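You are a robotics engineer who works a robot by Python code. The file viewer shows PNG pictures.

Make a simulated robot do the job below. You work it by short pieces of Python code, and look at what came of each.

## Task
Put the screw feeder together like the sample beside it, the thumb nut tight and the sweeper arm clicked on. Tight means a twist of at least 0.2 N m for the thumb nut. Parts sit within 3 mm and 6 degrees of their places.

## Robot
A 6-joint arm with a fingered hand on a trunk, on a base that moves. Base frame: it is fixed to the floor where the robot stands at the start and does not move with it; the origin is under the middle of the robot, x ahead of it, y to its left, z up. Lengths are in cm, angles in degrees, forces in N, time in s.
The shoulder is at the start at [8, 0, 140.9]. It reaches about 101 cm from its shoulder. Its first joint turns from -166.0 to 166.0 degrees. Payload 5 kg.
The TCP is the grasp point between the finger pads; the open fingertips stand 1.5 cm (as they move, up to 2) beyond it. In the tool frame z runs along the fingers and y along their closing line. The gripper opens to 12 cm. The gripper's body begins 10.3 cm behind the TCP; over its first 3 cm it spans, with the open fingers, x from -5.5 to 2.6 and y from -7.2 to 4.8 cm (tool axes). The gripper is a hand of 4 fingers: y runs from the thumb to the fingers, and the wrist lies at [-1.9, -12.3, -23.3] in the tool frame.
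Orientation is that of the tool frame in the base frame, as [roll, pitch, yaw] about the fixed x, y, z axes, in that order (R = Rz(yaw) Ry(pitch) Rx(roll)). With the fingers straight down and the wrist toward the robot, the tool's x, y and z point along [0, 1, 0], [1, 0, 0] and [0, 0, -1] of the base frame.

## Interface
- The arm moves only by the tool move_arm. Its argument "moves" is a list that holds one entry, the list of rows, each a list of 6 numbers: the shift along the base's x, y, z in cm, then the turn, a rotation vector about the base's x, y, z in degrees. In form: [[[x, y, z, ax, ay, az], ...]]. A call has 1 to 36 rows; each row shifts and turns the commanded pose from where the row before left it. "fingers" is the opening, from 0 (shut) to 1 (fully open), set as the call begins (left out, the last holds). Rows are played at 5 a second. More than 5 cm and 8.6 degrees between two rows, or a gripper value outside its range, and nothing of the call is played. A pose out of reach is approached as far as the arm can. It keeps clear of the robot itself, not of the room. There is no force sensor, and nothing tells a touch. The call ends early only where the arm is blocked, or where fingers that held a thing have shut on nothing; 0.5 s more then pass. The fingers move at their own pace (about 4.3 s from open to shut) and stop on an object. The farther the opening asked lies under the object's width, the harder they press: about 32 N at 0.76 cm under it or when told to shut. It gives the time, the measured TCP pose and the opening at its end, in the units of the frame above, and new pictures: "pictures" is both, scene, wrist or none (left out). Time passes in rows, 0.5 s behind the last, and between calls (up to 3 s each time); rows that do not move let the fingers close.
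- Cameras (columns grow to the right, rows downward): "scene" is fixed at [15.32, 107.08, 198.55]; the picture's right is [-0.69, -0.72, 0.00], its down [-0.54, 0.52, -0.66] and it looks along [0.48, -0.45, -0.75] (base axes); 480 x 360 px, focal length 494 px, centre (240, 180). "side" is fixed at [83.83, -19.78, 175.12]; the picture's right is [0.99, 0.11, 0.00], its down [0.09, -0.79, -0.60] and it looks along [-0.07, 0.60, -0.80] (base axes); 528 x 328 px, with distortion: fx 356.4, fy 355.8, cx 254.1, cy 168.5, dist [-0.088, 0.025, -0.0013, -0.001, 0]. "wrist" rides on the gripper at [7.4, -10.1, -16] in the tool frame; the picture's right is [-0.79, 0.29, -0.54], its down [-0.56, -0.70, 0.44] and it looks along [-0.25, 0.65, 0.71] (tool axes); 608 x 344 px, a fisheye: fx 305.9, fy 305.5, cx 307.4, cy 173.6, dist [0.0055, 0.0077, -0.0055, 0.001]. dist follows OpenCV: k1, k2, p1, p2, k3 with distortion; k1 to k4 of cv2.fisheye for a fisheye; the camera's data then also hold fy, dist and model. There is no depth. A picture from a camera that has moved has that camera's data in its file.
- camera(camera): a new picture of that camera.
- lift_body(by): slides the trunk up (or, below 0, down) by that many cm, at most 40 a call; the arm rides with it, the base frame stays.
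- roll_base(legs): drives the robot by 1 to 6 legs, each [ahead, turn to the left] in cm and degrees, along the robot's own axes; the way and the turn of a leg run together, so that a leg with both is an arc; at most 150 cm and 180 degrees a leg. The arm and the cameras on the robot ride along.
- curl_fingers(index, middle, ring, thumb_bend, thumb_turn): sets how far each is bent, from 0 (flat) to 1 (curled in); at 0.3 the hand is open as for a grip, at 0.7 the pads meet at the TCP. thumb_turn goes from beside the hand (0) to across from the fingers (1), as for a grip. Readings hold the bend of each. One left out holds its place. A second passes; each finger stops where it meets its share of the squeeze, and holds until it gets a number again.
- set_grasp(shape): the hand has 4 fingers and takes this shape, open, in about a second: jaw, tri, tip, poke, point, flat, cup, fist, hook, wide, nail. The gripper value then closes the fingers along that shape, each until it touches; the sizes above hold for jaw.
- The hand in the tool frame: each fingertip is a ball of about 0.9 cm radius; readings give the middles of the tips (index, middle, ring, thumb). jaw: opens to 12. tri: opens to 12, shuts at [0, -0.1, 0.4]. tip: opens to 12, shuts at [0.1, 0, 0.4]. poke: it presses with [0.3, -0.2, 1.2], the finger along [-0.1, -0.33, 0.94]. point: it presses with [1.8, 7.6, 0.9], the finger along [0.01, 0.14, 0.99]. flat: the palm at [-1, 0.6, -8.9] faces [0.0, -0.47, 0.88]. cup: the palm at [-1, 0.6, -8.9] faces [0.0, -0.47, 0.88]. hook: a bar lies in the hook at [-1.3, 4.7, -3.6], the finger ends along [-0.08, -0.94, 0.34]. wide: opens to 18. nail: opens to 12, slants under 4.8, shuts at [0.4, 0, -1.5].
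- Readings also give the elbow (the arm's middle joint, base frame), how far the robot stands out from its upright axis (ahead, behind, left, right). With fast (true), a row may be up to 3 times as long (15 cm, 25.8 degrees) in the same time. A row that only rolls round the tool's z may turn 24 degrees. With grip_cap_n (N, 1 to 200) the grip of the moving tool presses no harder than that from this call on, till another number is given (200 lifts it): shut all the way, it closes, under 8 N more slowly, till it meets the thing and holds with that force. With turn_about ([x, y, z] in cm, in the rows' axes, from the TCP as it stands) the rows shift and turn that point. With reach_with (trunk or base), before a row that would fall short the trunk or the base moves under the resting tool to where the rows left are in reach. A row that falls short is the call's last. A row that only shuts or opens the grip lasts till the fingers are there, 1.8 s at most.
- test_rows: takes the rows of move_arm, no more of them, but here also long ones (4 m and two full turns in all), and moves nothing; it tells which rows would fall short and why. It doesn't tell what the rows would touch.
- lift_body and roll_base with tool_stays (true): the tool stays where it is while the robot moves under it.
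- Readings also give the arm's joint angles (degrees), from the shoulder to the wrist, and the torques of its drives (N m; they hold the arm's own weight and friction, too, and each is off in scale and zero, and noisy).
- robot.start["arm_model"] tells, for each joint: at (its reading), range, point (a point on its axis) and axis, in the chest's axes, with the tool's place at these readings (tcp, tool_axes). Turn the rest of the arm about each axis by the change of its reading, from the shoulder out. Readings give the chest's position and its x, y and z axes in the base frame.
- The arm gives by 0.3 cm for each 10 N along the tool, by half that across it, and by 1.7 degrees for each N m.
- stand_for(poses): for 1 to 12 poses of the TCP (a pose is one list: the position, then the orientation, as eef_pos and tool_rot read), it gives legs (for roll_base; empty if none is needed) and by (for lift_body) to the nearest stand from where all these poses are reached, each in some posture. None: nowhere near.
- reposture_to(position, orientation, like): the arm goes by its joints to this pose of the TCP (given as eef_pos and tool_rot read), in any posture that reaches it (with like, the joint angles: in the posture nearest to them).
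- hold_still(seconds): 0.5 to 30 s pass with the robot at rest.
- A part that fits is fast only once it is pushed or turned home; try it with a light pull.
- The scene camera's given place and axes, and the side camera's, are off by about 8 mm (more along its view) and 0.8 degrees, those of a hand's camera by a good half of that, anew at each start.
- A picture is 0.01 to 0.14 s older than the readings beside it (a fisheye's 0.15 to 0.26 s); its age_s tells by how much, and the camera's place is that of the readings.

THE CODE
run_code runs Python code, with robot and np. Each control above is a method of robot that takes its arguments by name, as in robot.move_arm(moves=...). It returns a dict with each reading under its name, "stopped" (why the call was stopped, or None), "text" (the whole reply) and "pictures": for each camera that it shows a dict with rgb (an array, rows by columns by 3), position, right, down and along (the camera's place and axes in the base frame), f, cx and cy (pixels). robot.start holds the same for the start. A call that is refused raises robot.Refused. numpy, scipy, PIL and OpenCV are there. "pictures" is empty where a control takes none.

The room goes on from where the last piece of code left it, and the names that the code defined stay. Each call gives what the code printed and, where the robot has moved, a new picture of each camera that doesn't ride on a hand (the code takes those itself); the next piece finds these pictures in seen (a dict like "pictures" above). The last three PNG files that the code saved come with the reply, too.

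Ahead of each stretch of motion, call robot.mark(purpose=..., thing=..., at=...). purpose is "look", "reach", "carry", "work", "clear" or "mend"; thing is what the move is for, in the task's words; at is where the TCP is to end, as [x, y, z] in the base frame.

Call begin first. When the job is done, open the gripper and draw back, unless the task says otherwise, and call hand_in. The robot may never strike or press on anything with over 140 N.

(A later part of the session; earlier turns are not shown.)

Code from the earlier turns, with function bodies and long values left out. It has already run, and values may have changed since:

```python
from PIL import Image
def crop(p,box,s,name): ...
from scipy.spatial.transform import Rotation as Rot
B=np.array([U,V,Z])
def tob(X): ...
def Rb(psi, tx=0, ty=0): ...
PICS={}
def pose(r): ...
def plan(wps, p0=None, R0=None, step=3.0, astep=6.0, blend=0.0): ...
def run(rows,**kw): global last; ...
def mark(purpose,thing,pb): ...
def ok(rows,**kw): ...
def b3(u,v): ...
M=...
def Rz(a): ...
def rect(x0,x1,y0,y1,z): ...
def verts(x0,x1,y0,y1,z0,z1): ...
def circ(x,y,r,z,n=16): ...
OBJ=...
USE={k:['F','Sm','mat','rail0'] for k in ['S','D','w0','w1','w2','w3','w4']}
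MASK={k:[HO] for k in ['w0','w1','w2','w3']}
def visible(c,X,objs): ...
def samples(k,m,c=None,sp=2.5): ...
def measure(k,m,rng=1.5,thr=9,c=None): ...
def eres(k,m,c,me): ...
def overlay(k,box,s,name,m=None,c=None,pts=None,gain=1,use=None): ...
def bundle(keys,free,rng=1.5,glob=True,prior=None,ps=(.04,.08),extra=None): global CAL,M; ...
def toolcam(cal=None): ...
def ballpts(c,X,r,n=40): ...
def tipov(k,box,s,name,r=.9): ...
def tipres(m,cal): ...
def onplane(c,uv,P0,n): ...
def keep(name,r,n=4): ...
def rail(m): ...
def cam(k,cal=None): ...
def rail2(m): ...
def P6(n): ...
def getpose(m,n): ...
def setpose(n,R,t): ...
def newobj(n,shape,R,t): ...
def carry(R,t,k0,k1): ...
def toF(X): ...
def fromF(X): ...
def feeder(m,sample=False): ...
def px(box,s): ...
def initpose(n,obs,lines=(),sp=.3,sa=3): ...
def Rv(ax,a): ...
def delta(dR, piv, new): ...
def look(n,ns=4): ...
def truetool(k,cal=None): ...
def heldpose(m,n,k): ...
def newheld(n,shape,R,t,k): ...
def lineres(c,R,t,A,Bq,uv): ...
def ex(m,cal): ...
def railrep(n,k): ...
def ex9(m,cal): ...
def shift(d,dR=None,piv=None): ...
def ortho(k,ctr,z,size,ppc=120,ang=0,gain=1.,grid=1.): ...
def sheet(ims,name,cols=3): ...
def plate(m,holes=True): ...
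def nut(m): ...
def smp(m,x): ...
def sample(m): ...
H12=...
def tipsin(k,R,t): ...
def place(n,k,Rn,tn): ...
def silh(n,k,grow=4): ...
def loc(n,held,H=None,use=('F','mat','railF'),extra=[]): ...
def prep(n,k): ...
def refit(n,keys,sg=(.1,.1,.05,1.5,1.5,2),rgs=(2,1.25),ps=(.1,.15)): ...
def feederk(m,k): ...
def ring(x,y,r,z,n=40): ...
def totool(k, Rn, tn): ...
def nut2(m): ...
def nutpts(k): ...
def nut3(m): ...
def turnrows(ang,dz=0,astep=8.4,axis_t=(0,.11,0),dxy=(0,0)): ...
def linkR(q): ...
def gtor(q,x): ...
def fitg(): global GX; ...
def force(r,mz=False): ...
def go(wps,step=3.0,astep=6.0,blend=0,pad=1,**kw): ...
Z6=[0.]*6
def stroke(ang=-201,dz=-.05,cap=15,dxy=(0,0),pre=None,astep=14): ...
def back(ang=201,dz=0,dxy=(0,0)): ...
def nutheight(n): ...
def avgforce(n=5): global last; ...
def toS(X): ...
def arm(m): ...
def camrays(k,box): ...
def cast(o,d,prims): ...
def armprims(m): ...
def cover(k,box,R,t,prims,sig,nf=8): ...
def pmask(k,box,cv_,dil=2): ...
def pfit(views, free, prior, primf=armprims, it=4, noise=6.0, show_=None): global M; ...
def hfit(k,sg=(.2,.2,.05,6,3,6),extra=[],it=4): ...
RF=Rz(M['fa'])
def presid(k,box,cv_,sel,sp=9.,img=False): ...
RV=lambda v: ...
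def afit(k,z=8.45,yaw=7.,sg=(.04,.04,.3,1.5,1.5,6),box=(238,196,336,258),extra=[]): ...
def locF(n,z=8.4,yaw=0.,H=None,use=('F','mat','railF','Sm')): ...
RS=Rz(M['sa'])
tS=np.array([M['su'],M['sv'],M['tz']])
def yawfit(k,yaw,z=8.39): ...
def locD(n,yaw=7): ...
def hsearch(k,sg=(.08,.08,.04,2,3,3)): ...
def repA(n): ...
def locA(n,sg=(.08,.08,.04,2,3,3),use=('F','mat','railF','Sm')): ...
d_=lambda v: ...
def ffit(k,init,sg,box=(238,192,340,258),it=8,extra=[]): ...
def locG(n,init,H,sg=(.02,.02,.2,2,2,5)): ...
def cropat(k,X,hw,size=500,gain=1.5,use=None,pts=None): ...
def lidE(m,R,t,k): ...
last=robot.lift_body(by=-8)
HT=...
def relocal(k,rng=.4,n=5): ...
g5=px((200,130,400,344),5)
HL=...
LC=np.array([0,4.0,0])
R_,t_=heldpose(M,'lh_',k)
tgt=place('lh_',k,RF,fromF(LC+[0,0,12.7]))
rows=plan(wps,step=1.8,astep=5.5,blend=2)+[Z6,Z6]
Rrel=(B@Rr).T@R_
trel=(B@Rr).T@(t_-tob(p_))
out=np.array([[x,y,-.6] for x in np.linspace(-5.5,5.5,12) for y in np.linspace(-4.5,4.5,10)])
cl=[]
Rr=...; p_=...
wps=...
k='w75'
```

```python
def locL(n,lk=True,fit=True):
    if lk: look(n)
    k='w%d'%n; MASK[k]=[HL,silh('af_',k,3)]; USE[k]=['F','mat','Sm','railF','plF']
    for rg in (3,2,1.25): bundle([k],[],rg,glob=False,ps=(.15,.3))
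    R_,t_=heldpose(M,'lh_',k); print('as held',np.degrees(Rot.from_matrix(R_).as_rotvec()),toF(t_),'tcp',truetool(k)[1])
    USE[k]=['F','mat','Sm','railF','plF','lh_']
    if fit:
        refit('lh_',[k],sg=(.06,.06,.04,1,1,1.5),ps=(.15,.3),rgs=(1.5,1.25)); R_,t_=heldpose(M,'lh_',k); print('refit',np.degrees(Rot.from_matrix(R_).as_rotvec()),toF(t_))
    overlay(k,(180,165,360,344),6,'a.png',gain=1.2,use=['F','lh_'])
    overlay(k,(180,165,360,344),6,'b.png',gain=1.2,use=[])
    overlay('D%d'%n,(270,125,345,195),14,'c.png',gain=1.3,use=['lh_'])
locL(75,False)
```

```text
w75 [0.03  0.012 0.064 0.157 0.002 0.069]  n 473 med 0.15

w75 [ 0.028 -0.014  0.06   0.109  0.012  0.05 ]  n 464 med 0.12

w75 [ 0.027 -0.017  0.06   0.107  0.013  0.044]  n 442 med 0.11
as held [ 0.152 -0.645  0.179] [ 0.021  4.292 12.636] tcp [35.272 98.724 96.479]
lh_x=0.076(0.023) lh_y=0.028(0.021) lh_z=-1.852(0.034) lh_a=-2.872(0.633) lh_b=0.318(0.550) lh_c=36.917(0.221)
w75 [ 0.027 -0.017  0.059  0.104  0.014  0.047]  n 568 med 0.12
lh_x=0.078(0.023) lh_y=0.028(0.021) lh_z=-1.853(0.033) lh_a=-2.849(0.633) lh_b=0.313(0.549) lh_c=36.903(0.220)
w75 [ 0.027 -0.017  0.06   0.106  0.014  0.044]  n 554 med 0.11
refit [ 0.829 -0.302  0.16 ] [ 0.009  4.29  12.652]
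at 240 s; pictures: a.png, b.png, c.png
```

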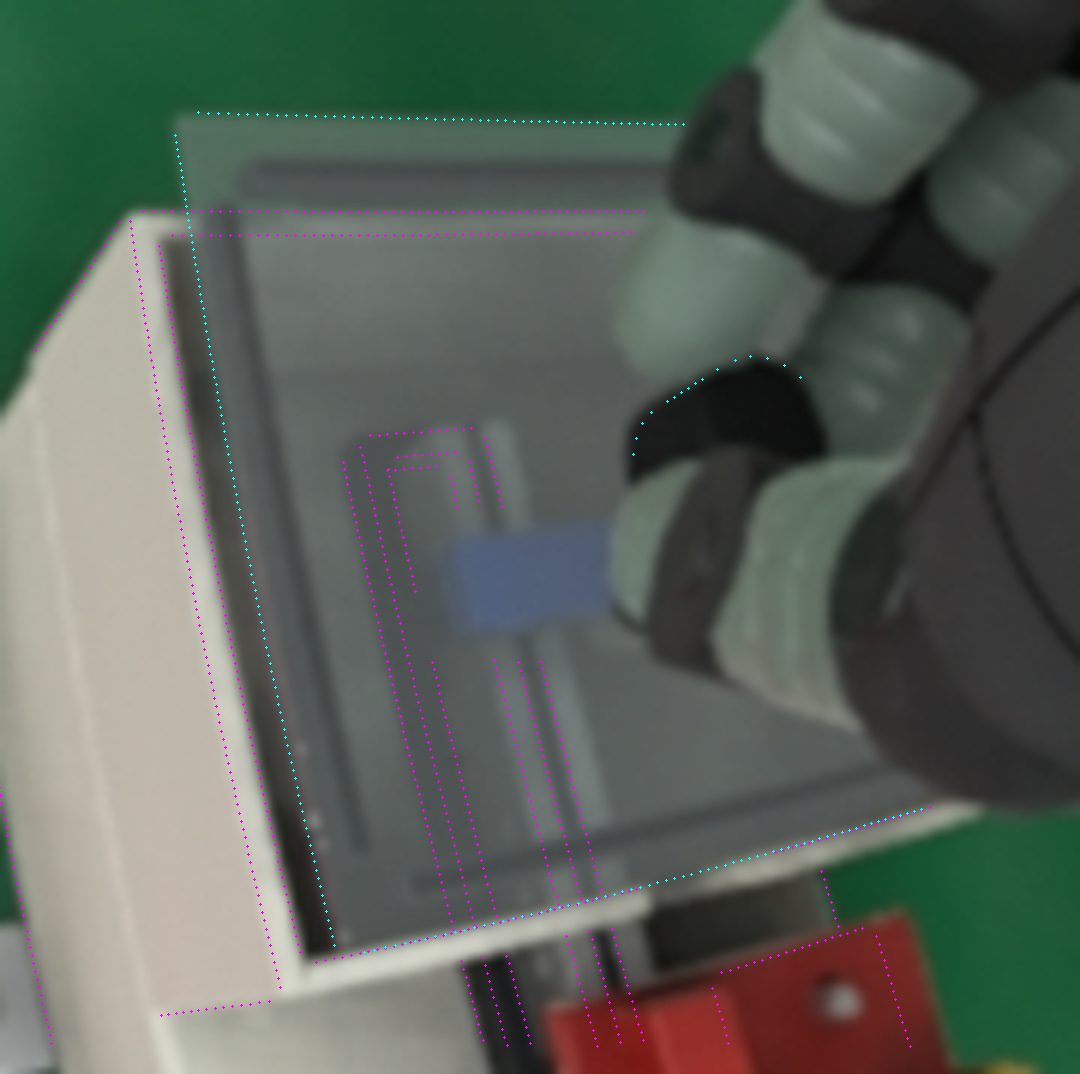

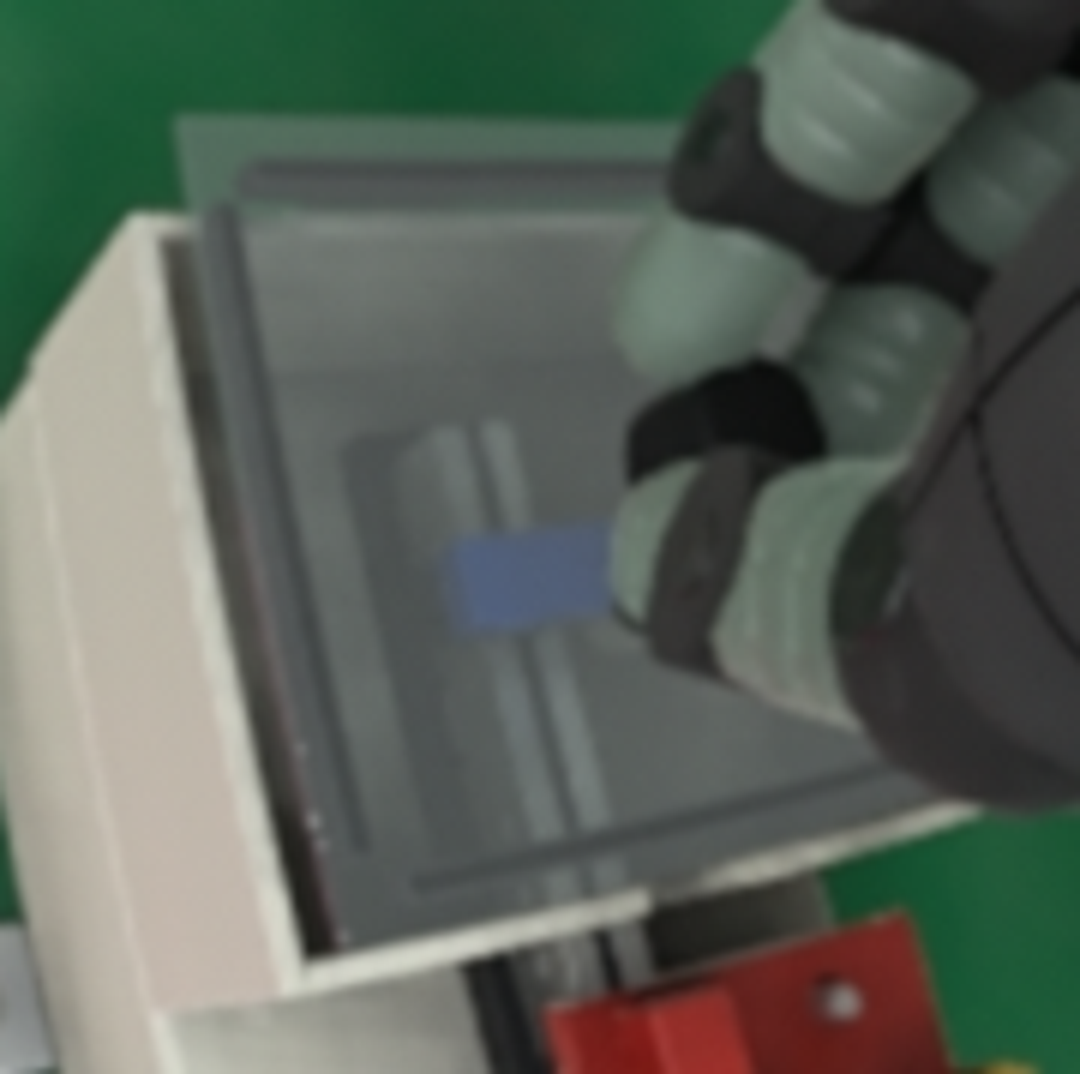

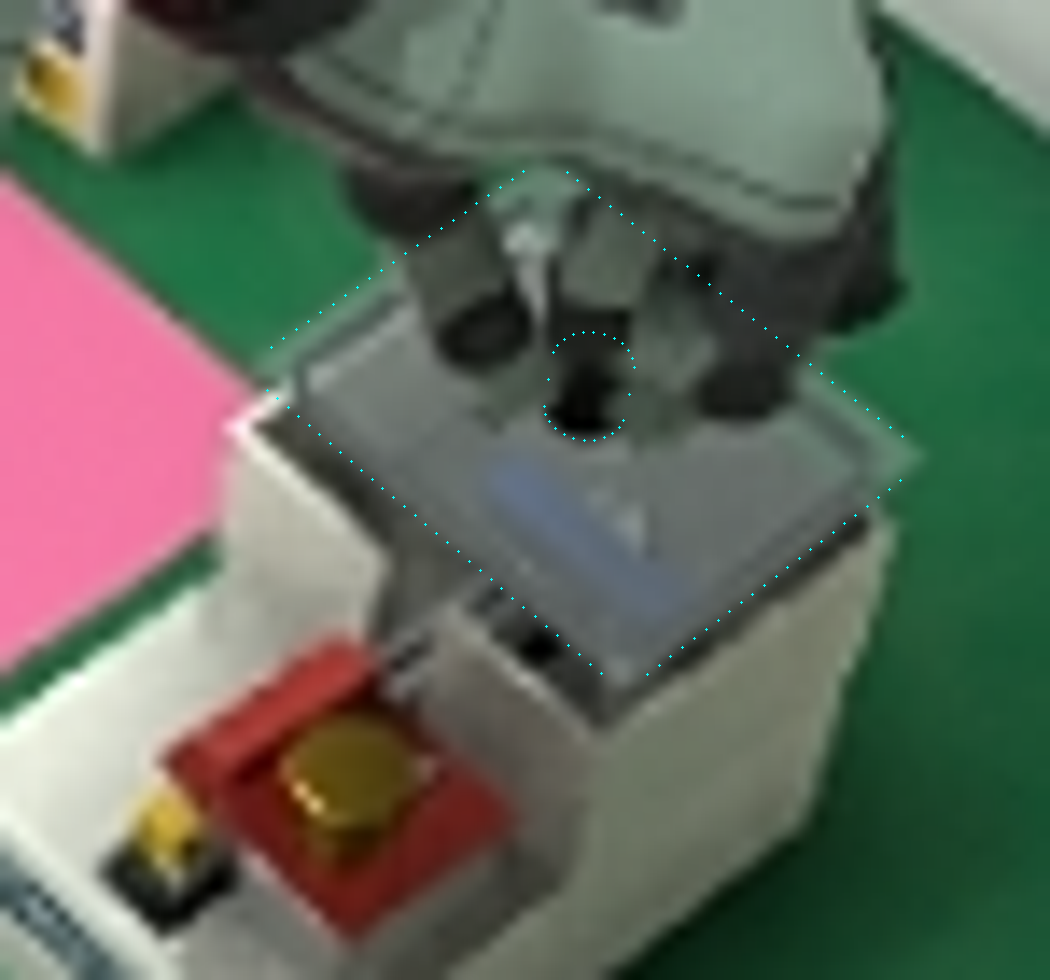

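```python
tgt=shift([-.01,-.27,-.88],RV([-.4,.35,-.1]),heldpose(M,'lh_','w75')[1])
go([tgt],step=.4,pad=2)
locL(76)
```

```text
every row is in reach
t 241.7 tcp_b [35.445 98.32  95.74 ] psi 52.69 z [ 0.031  0.047 -0.998] w 0.85 stop None
   q [-71.3, 13.1, 0.0, 100.7, -34.5, -91.3, 53.8] tq [-2.3, 23.72, -1.43, 9.71, -0.81, 0.83, 0.05] chest [57.23, -0.16, 146.9]
   tips [[1.15, 1.06, 0.33], [-1.1, 1.28, 0.53], [-3.32, -0.49, -7.69], [0.01, -1.52, 0.26]] [0.69, 0.68, 1.0, 0.67, 1.0]
   force [-0.2  -0.17 -0.75  0.01  0.05]
he [  7.621 -10.006 -15.937] [  34.839  -48.197 -140.488]

w76 [-0.155 -0.071  0.043  0.123 -0.155  0.032]  n 439 med 0.17

w76 [-0.177 -0.053  0.054  0.165 -0.147  0.023]  n 496 med 0.16

w76 [-0.171 -0.05   0.061  0.167 -0.163  0.025]  n 448 med 0.13
as held [ 0.756  0.278 -0.22 ] [-0.002  4.092 11.772] tcp [35.279 98.529 95.601]
lh_x=0.020(0.021) lh_y=0.009(0.030) lh_z=-1.850(0.037) lh_a=-2.783(0.662) lh_b=0.500(0.680) lh_c=37.440(0.331)
w76 [-0.176 -0.052  0.057  0.163 -0.152  0.023]  n 575 med 0.14
lh_x=0.012(0.020) lh_y=0.028(0.033) lh_z=-1.860(0.037) lh_a=-3.011(0.672) lh_b=0.239(0.731) lh_c=37.355(0.344)
w76 [-0.171 -0.05   0.061  0.167 -0.163  0.025]  n 540 med 0.12
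refit [0.584 0.315 0.232] [-0.055  4.132 11.765]
at 242 s; pictures: scene, side, a.png, b.png, c.png
```

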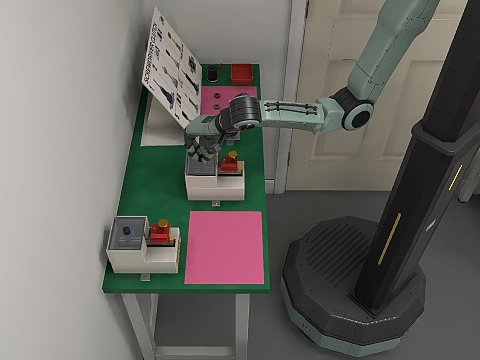

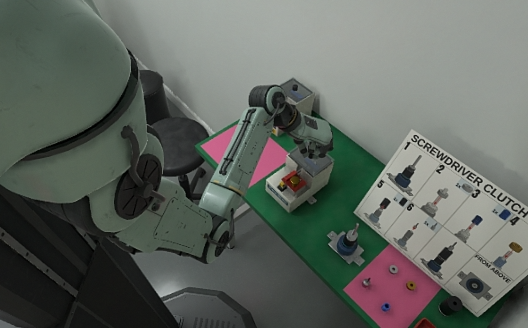

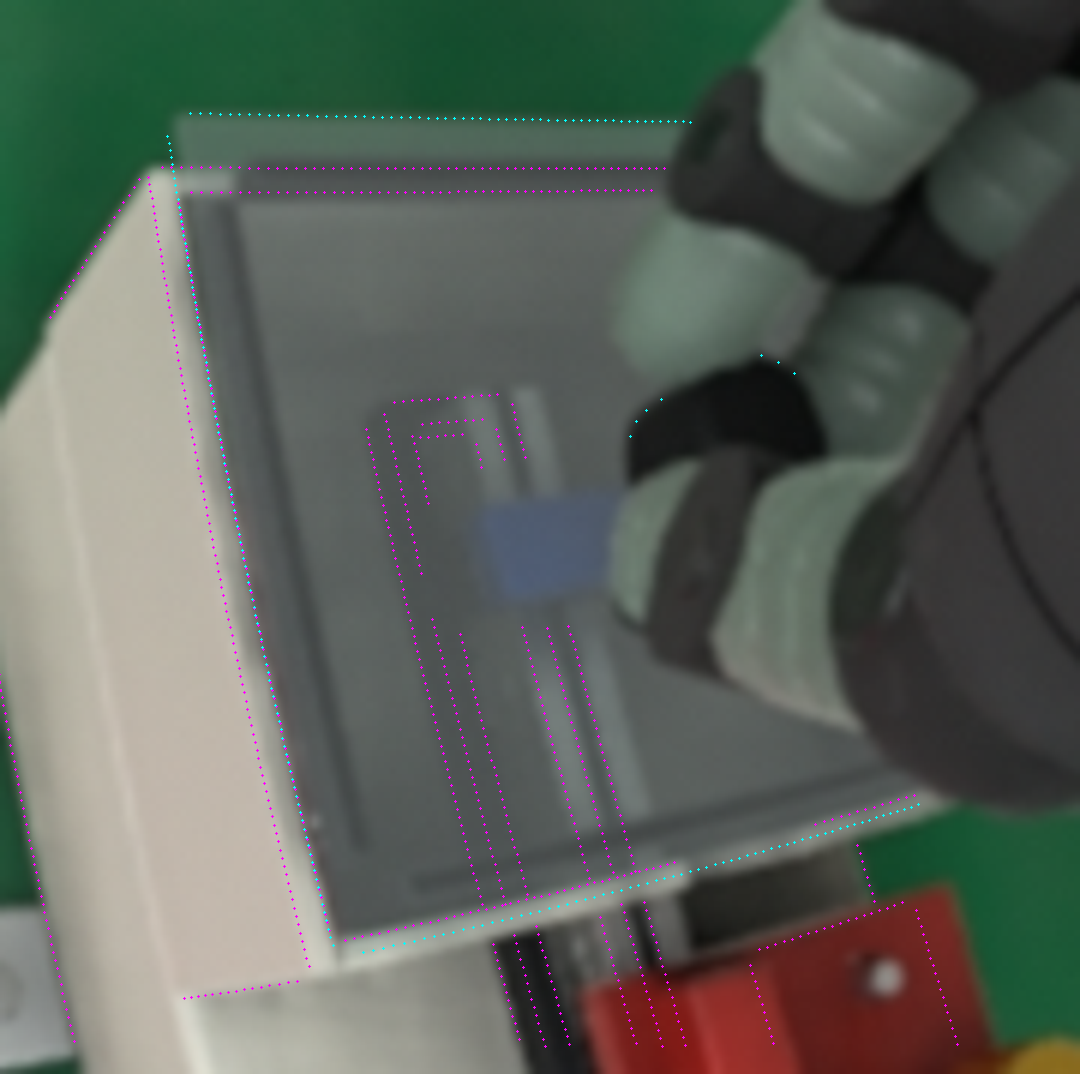

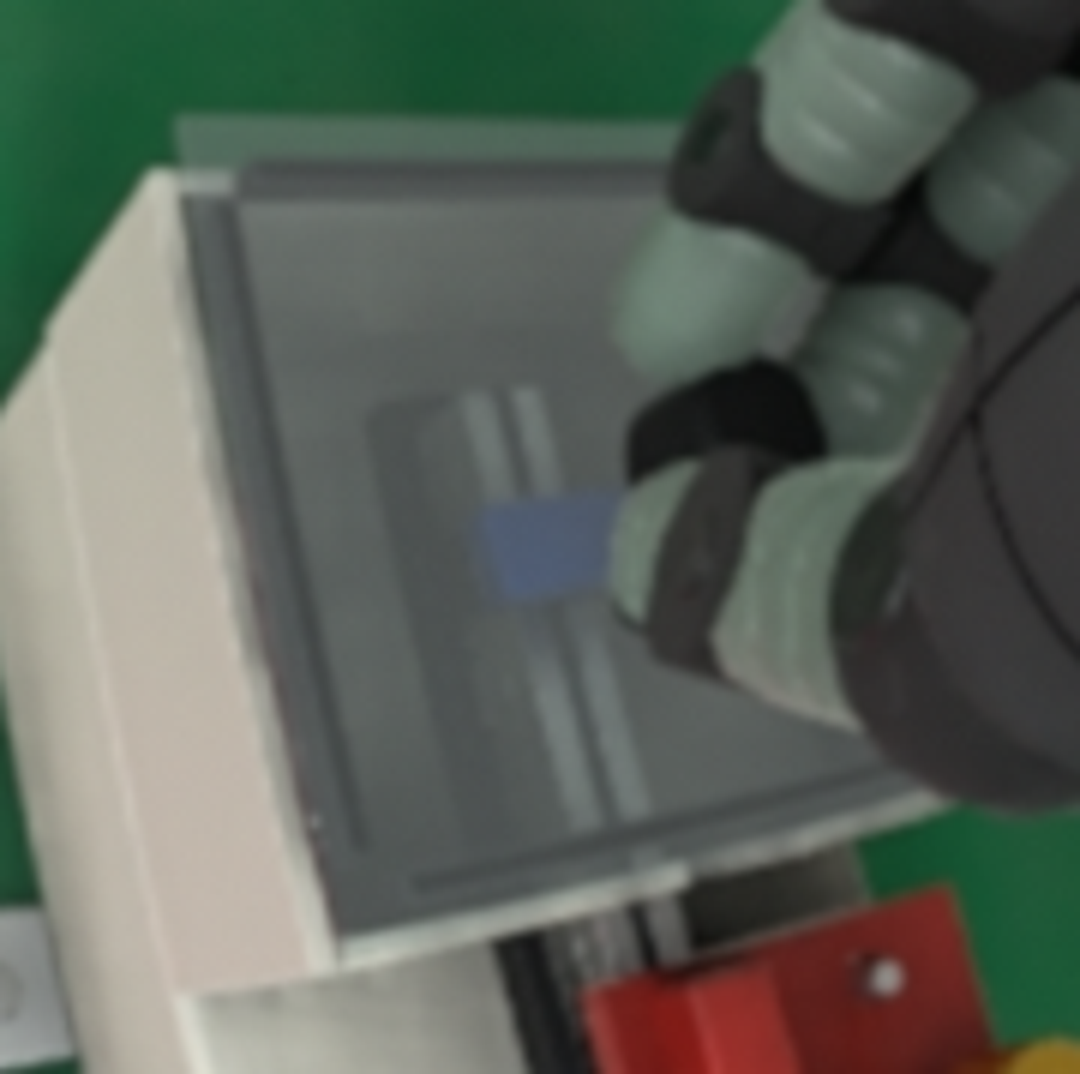

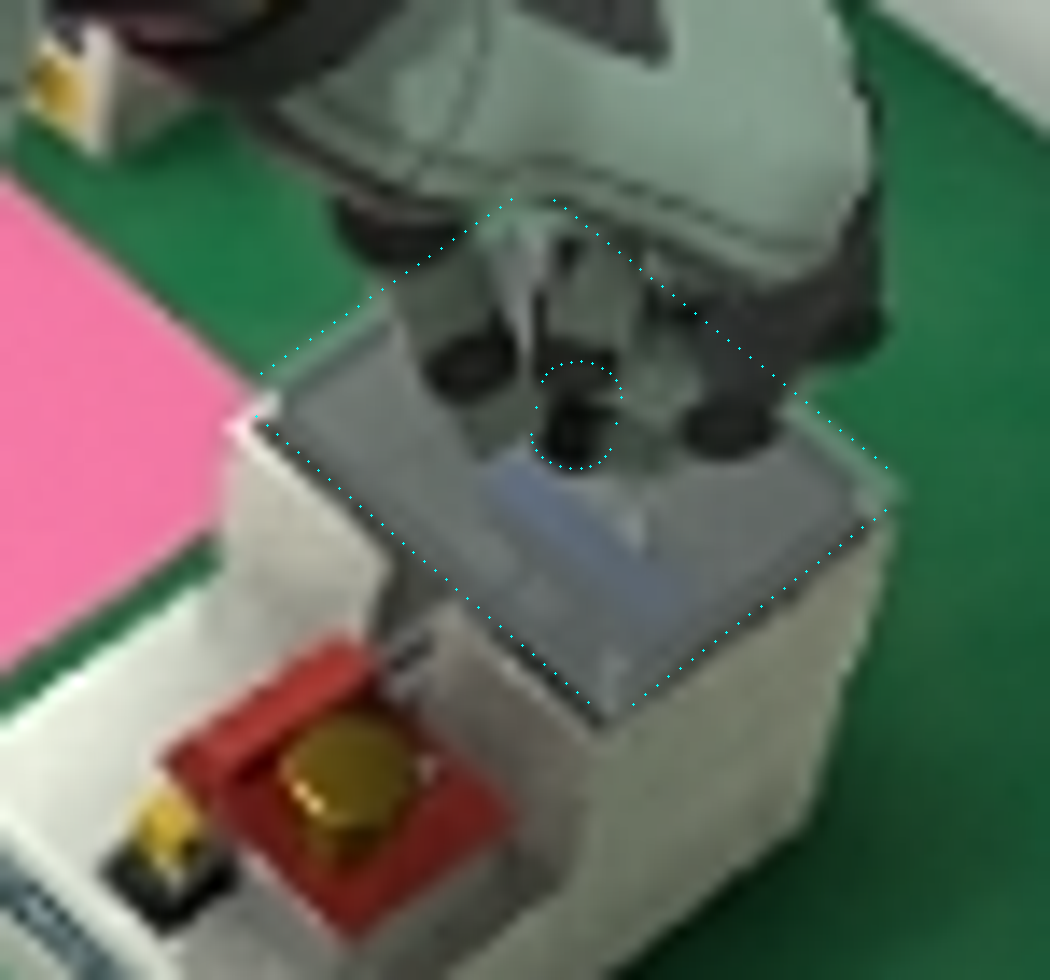

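```python
M.update(lh_x=.08,lh_y=.03,lh_z=-1.86,lh_a=-2.95,lh_b=.1,lh_c=36.9)
run([d_([0,-.05,-.03]),d_([0,-.05,-.05]),d_([0,0,-.12]),d_([0,0,-.2]),d_([0,0,-.22]),d_([0,0,-.2]),Z6,Z6]); print(force(last,True))
locL(77,fit=False)
```

```text
t 243.4 tcp_b [35.12  98.314 94.92 ] psi 52.69 z [ 0.032  0.045 -0.998] w 0.82 stop None
   q [-71.4, 12.7, 0.0, 99.9, -34.5, -90.4, 54.5] tq [-1.73, 23.55, -1.47, 8.83, -0.72, 0.92, 0.11] chest [57.23, -0.18, 146.9]
   tips [[1.15, 1.06, 0.33], [-1.09, 1.17, 0.49], [-3.32, -0.49, -7.69], [0.01, -1.52, 0.26]] [0.69, 0.68, 1.0, 0.67, 1.0]
[ 0.02  1.59 -3.34 -0.03  0.05]
he [  7.282  -9.88  -16.194] [  34.503  -48.1   -140.59 ]

w77 [-0.021  0.043  0.187  0.188 -0.079  0.035]  n 502 med 0.15

w77 [-0.022  0.043  0.187  0.187 -0.077  0.033]  n 506 med 0.14

w77 [-0.023  0.036  0.182  0.176 -0.069  0.025]  n 482 med 0.13
as held [ 0.499  0.068 -0.247] [-0.036  3.988 10.974] tcp [35.239 98.425 94.811]
at 243 s; pictures: scene, side, a.png, b.png, c.png
```

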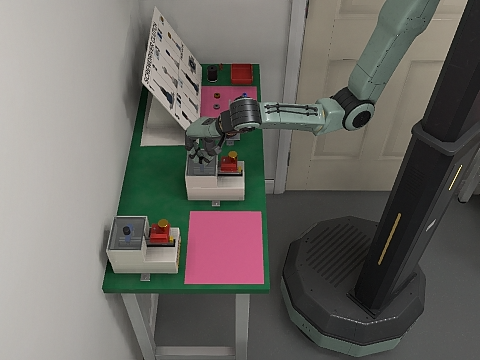

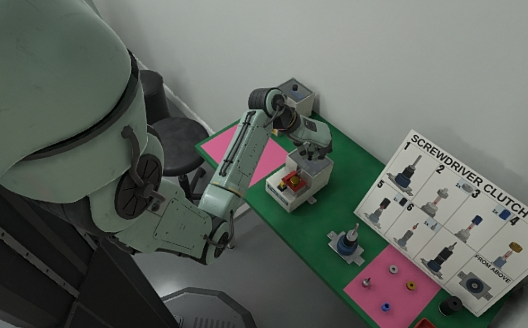

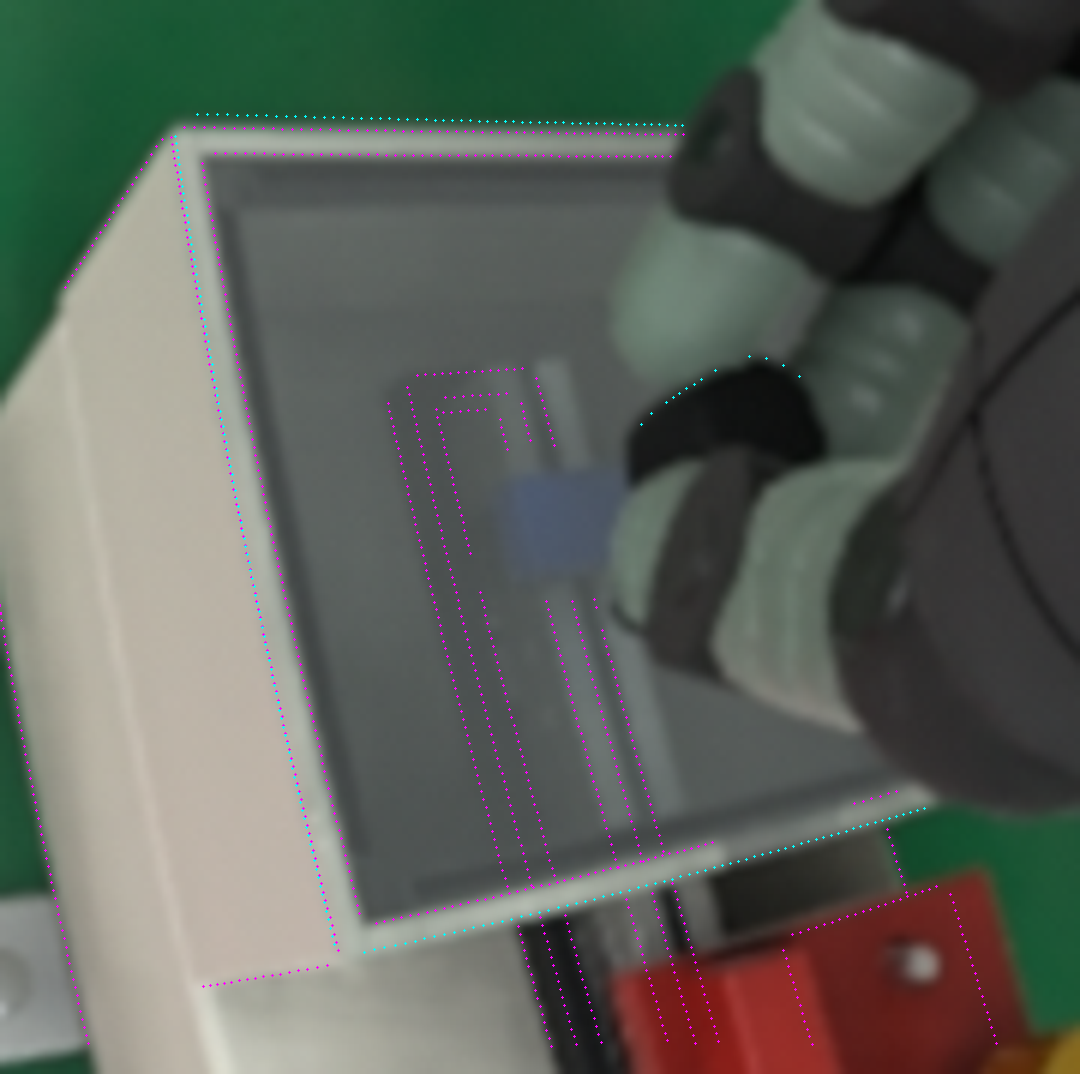

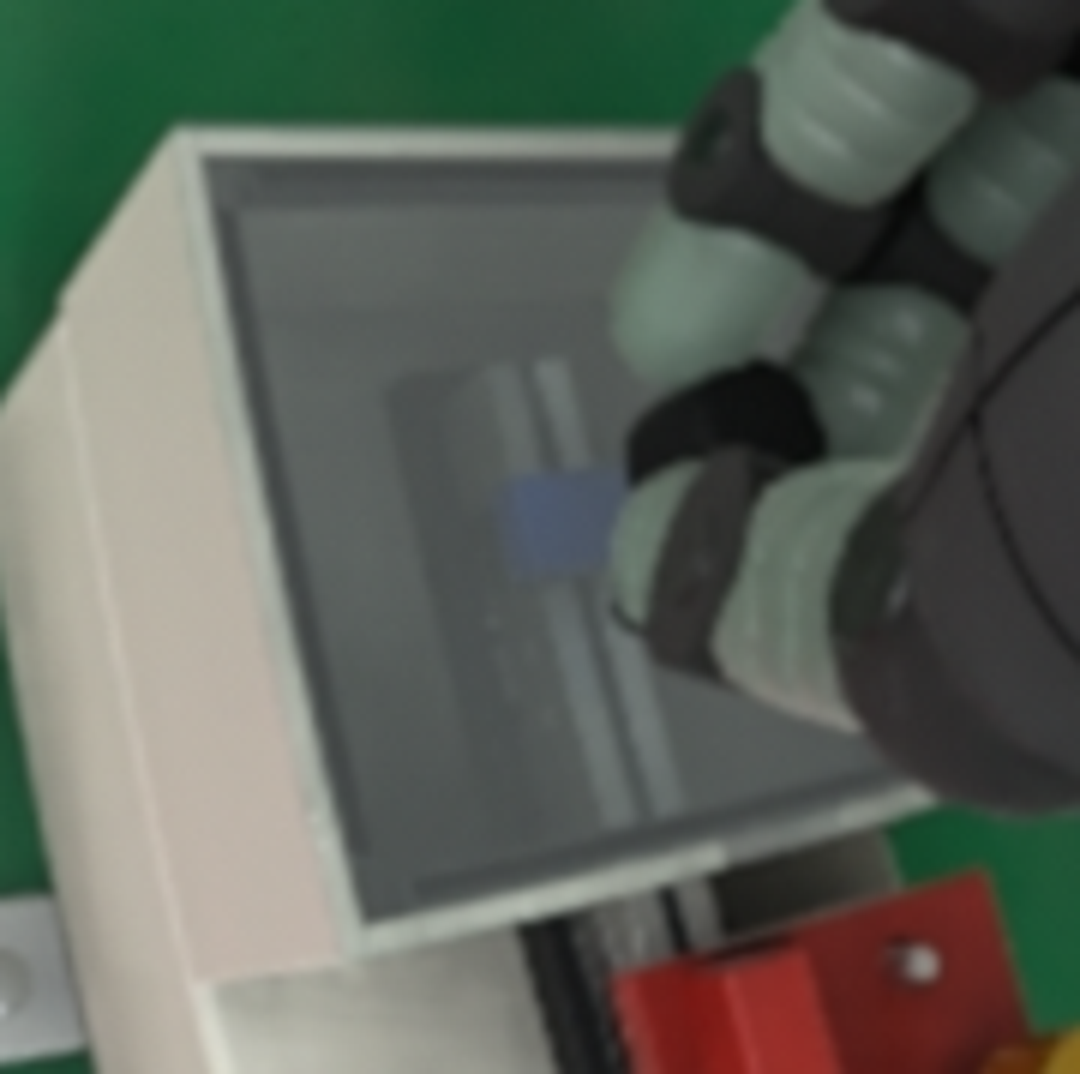

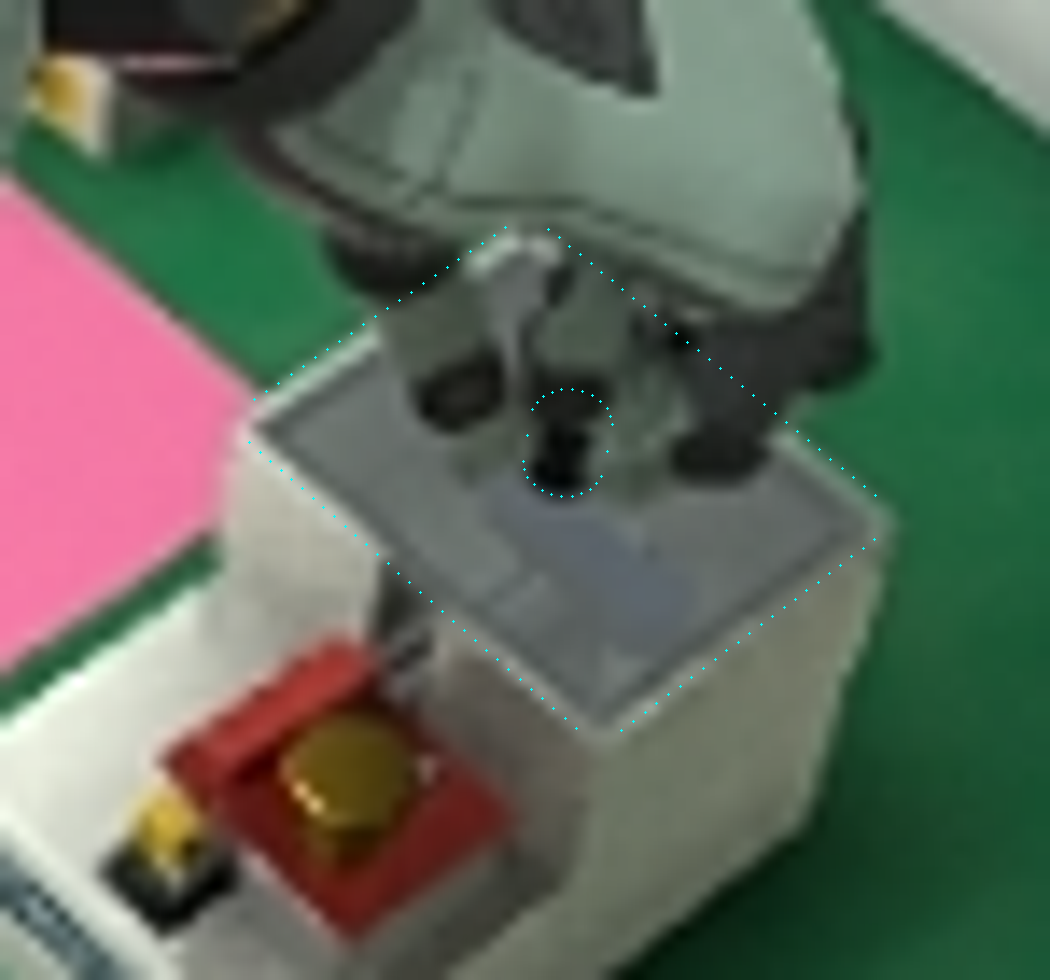

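```python
b_=(np.array([43.,90.,108.]),Rb(85)); mark('clear','lid',b_[0])
rows=[d_([0,0,.12]),Z6,Z6]+plan([shift([0,0,4.5]),b_],step=2.2,astep=5,blend=2)+[Z6,Z6,Z6]
assert ok(rows); run(rows,fingers=1.0); print(force(last,True))
look(78)
Image.fromarray(np.clip(PICS['w78']['f32']*1.2,0,255).astype(np.uint8)).resize((1520,860),Image.BICUBIC).save('a.png')
crop(PICS['S78'],(90,40,290,300),5,'b.png')
crop(PICS['D78'],(190,60,500,328),4,'c.png')
```

```text
every row is in reach
t 246.9 tcp_b [ 43.227  89.975 108.11 ] psi 85.20 z [-0.    -0.002 -1.   ] w 11.86 stop None
   q [-52.9, 7.5, 0.0, 134.6, -6.7, -105.6, 6.8] tq [-2.47, 19.14, -0.92, 7.21, -0.11, 1.21, 0.1] chest [57.23, -0.18, 146.9]
   tips [[1.12, 6.86, 0.31], [-1.12, 6.81, 0.52], [-3.29, -0.81, -6.59], [0.02, -7.01, 0.15]] [0.3, 0.3, 0.95, 0.3, 0.97]
[ 0.05 -0.19 -0.37 -0.06  0.05]
he [  7.451  -9.849 -16.003] [  34.665  -47.984 -140.44 ]
at 247 s; pictures: scene, side, a.png, b.png, c.png
```

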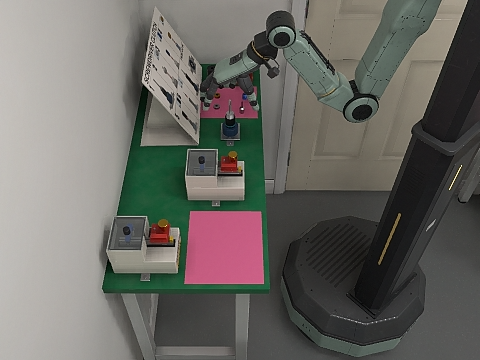

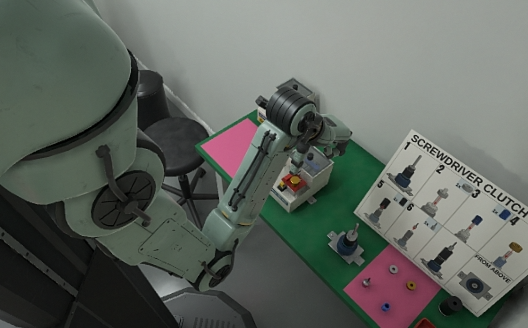

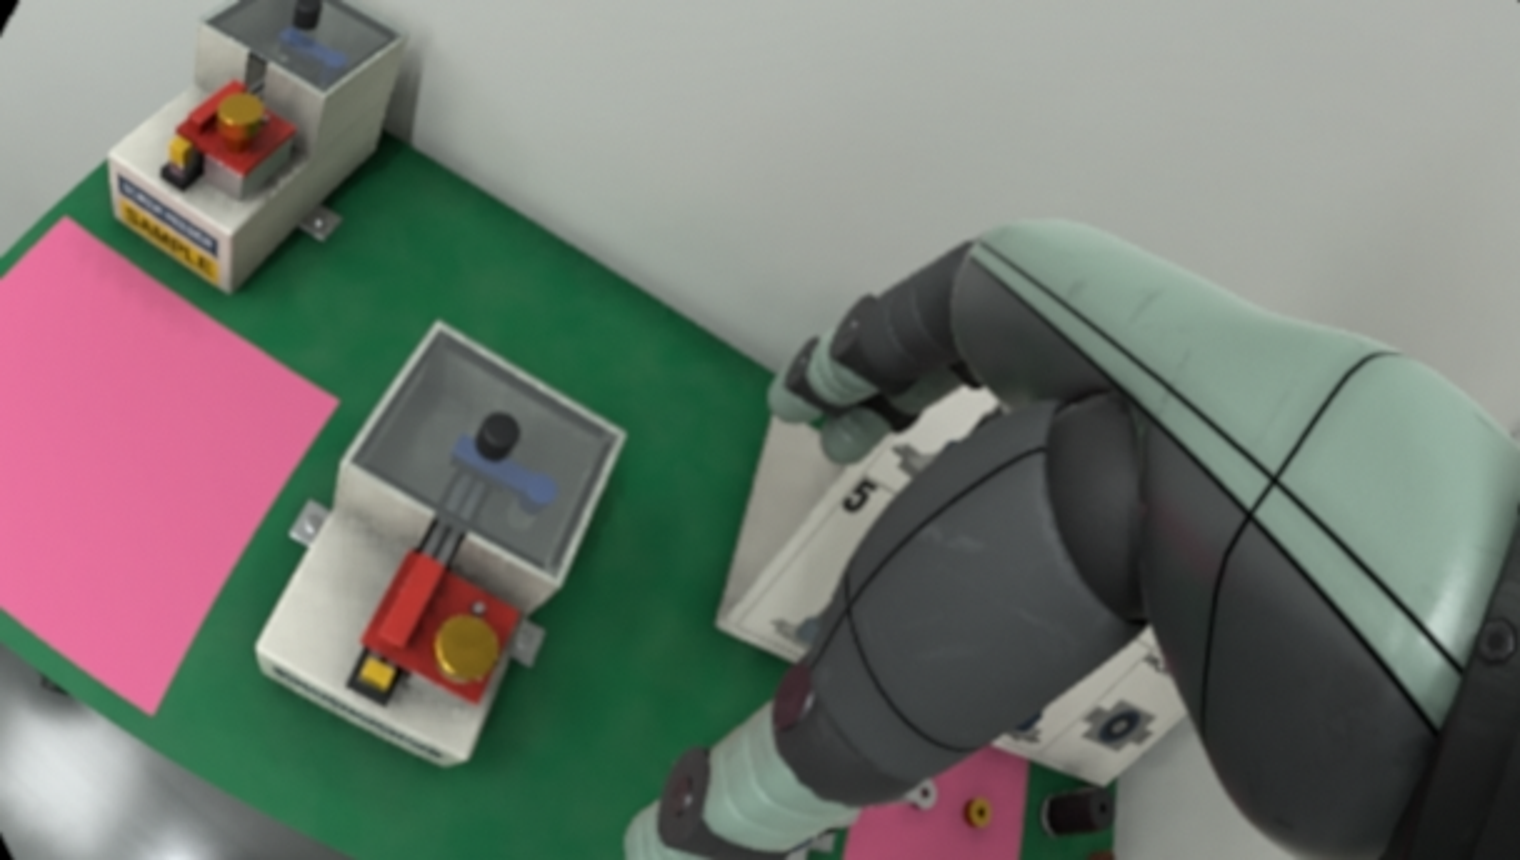

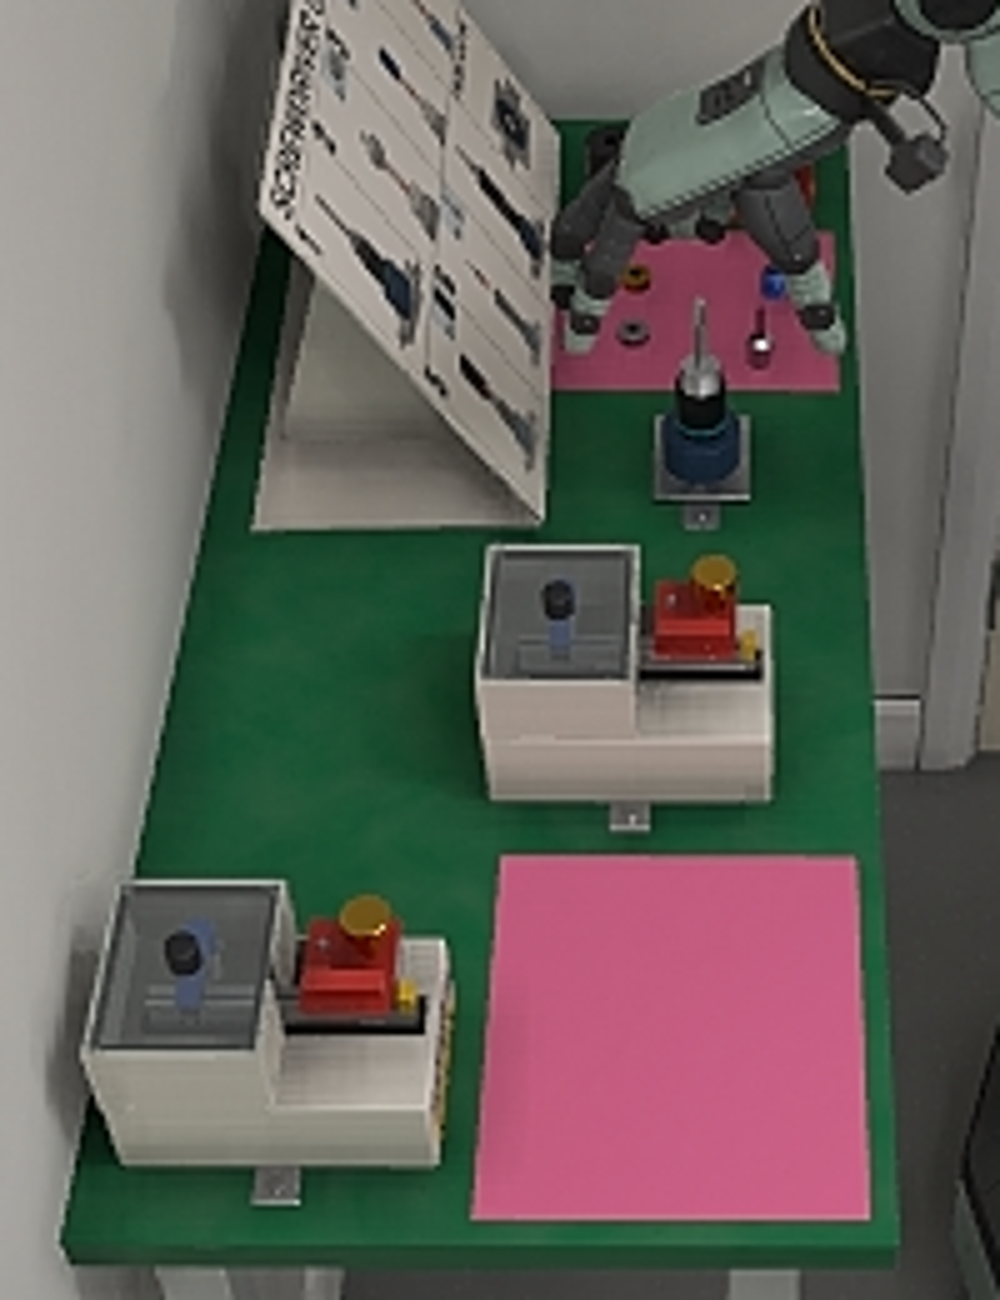

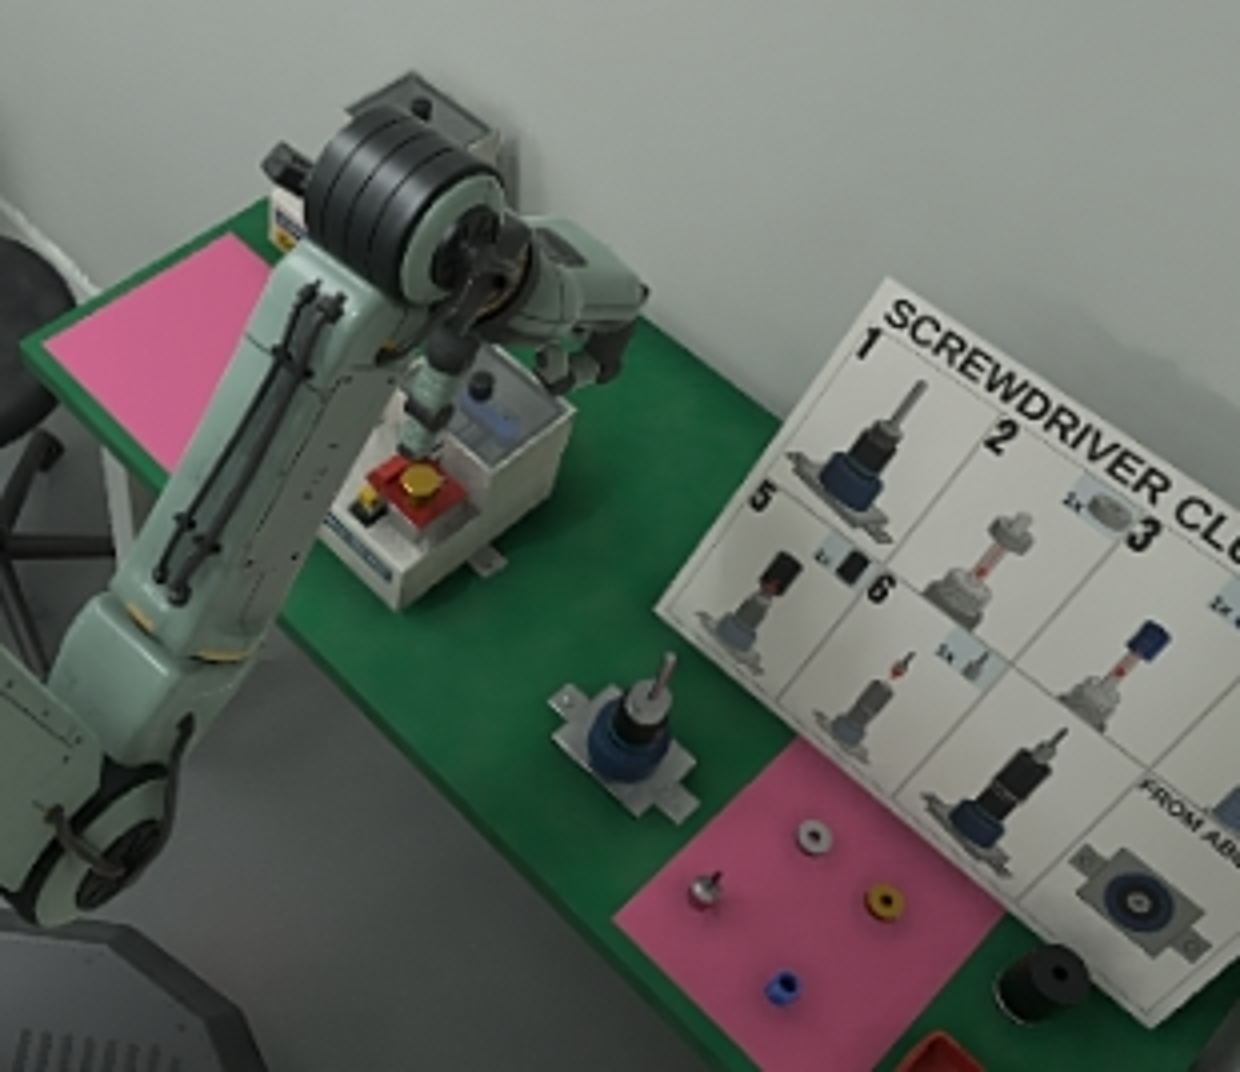

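```python
k='w78'; MASK[k]=[np.array([(240,344),(300,150),(400,80),(608,150),(608,344)])]; USE[k]=['F','mat','Sm','railF','plF']
for rg in (3,2,1.25): bundle([k],[],rg,glob=False,ps=(.15,.3))
M.update(af_x=2.99,af_y=3.98,af_z=8.4,af_a=0.,af_b=0.,af_c=0.)
OBJ['lidF']=lambda m,k: lidE(m,RF,fromF(LC+[0,0,10.98]),k)
O0=fromF(np.zeros(3))
for n in ('railF','plF','nutF','af_'):
    OBJ[n+'S']=lambda m,k,n=n: (lambda o:(RS@RF.T@o[0],tS+RS@RF.T@(o[1]-O0))+tuple(o[2:]))(OBJ[n](m,k))
OBJ['lidFS']=lambda m,k: lidE(m,RS,tS+RS@(LC+[0,0,10.98]),k)
PF=['railF','plF','nutF','af_','lidF']
sheet([cropat(k,O0+[0,0,8],85,800,1.3,use=['F']+PF),cropat(k,tS+[0,0,8],55,800,1.3,use=['Sm']+[n+'S' for n in PF])],'a.png',2)
sheet([cropat('S78',O0+[0,0,8],34,800,1.2,use=PF),cropat('S78',tS+[0,0,8],40,800,1.2,use=[n+'S' for n in PF])],'b.png',2)
Image.fromarray(np.hstack([PICS[x]['rgb'][110:328,300:528] for x in ('D','D78')])).resize((1596,763),Image.BICUBIC).save('c.png')
```

```text
w78 [ 0.006 -0.067  0.141 -0.045 -0.187 -0.018]  n 733 med 0.18

w78 [-0.045 -0.085  0.084 -0.038 -0.094 -0.054]  n 678 med 0.18

w78 [-0.049 -0.093  0.024 -0.015 -0.041 -0.085]  n 702 med 0.18
at 247 s; pictures: a.png, b.png, c.png
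```

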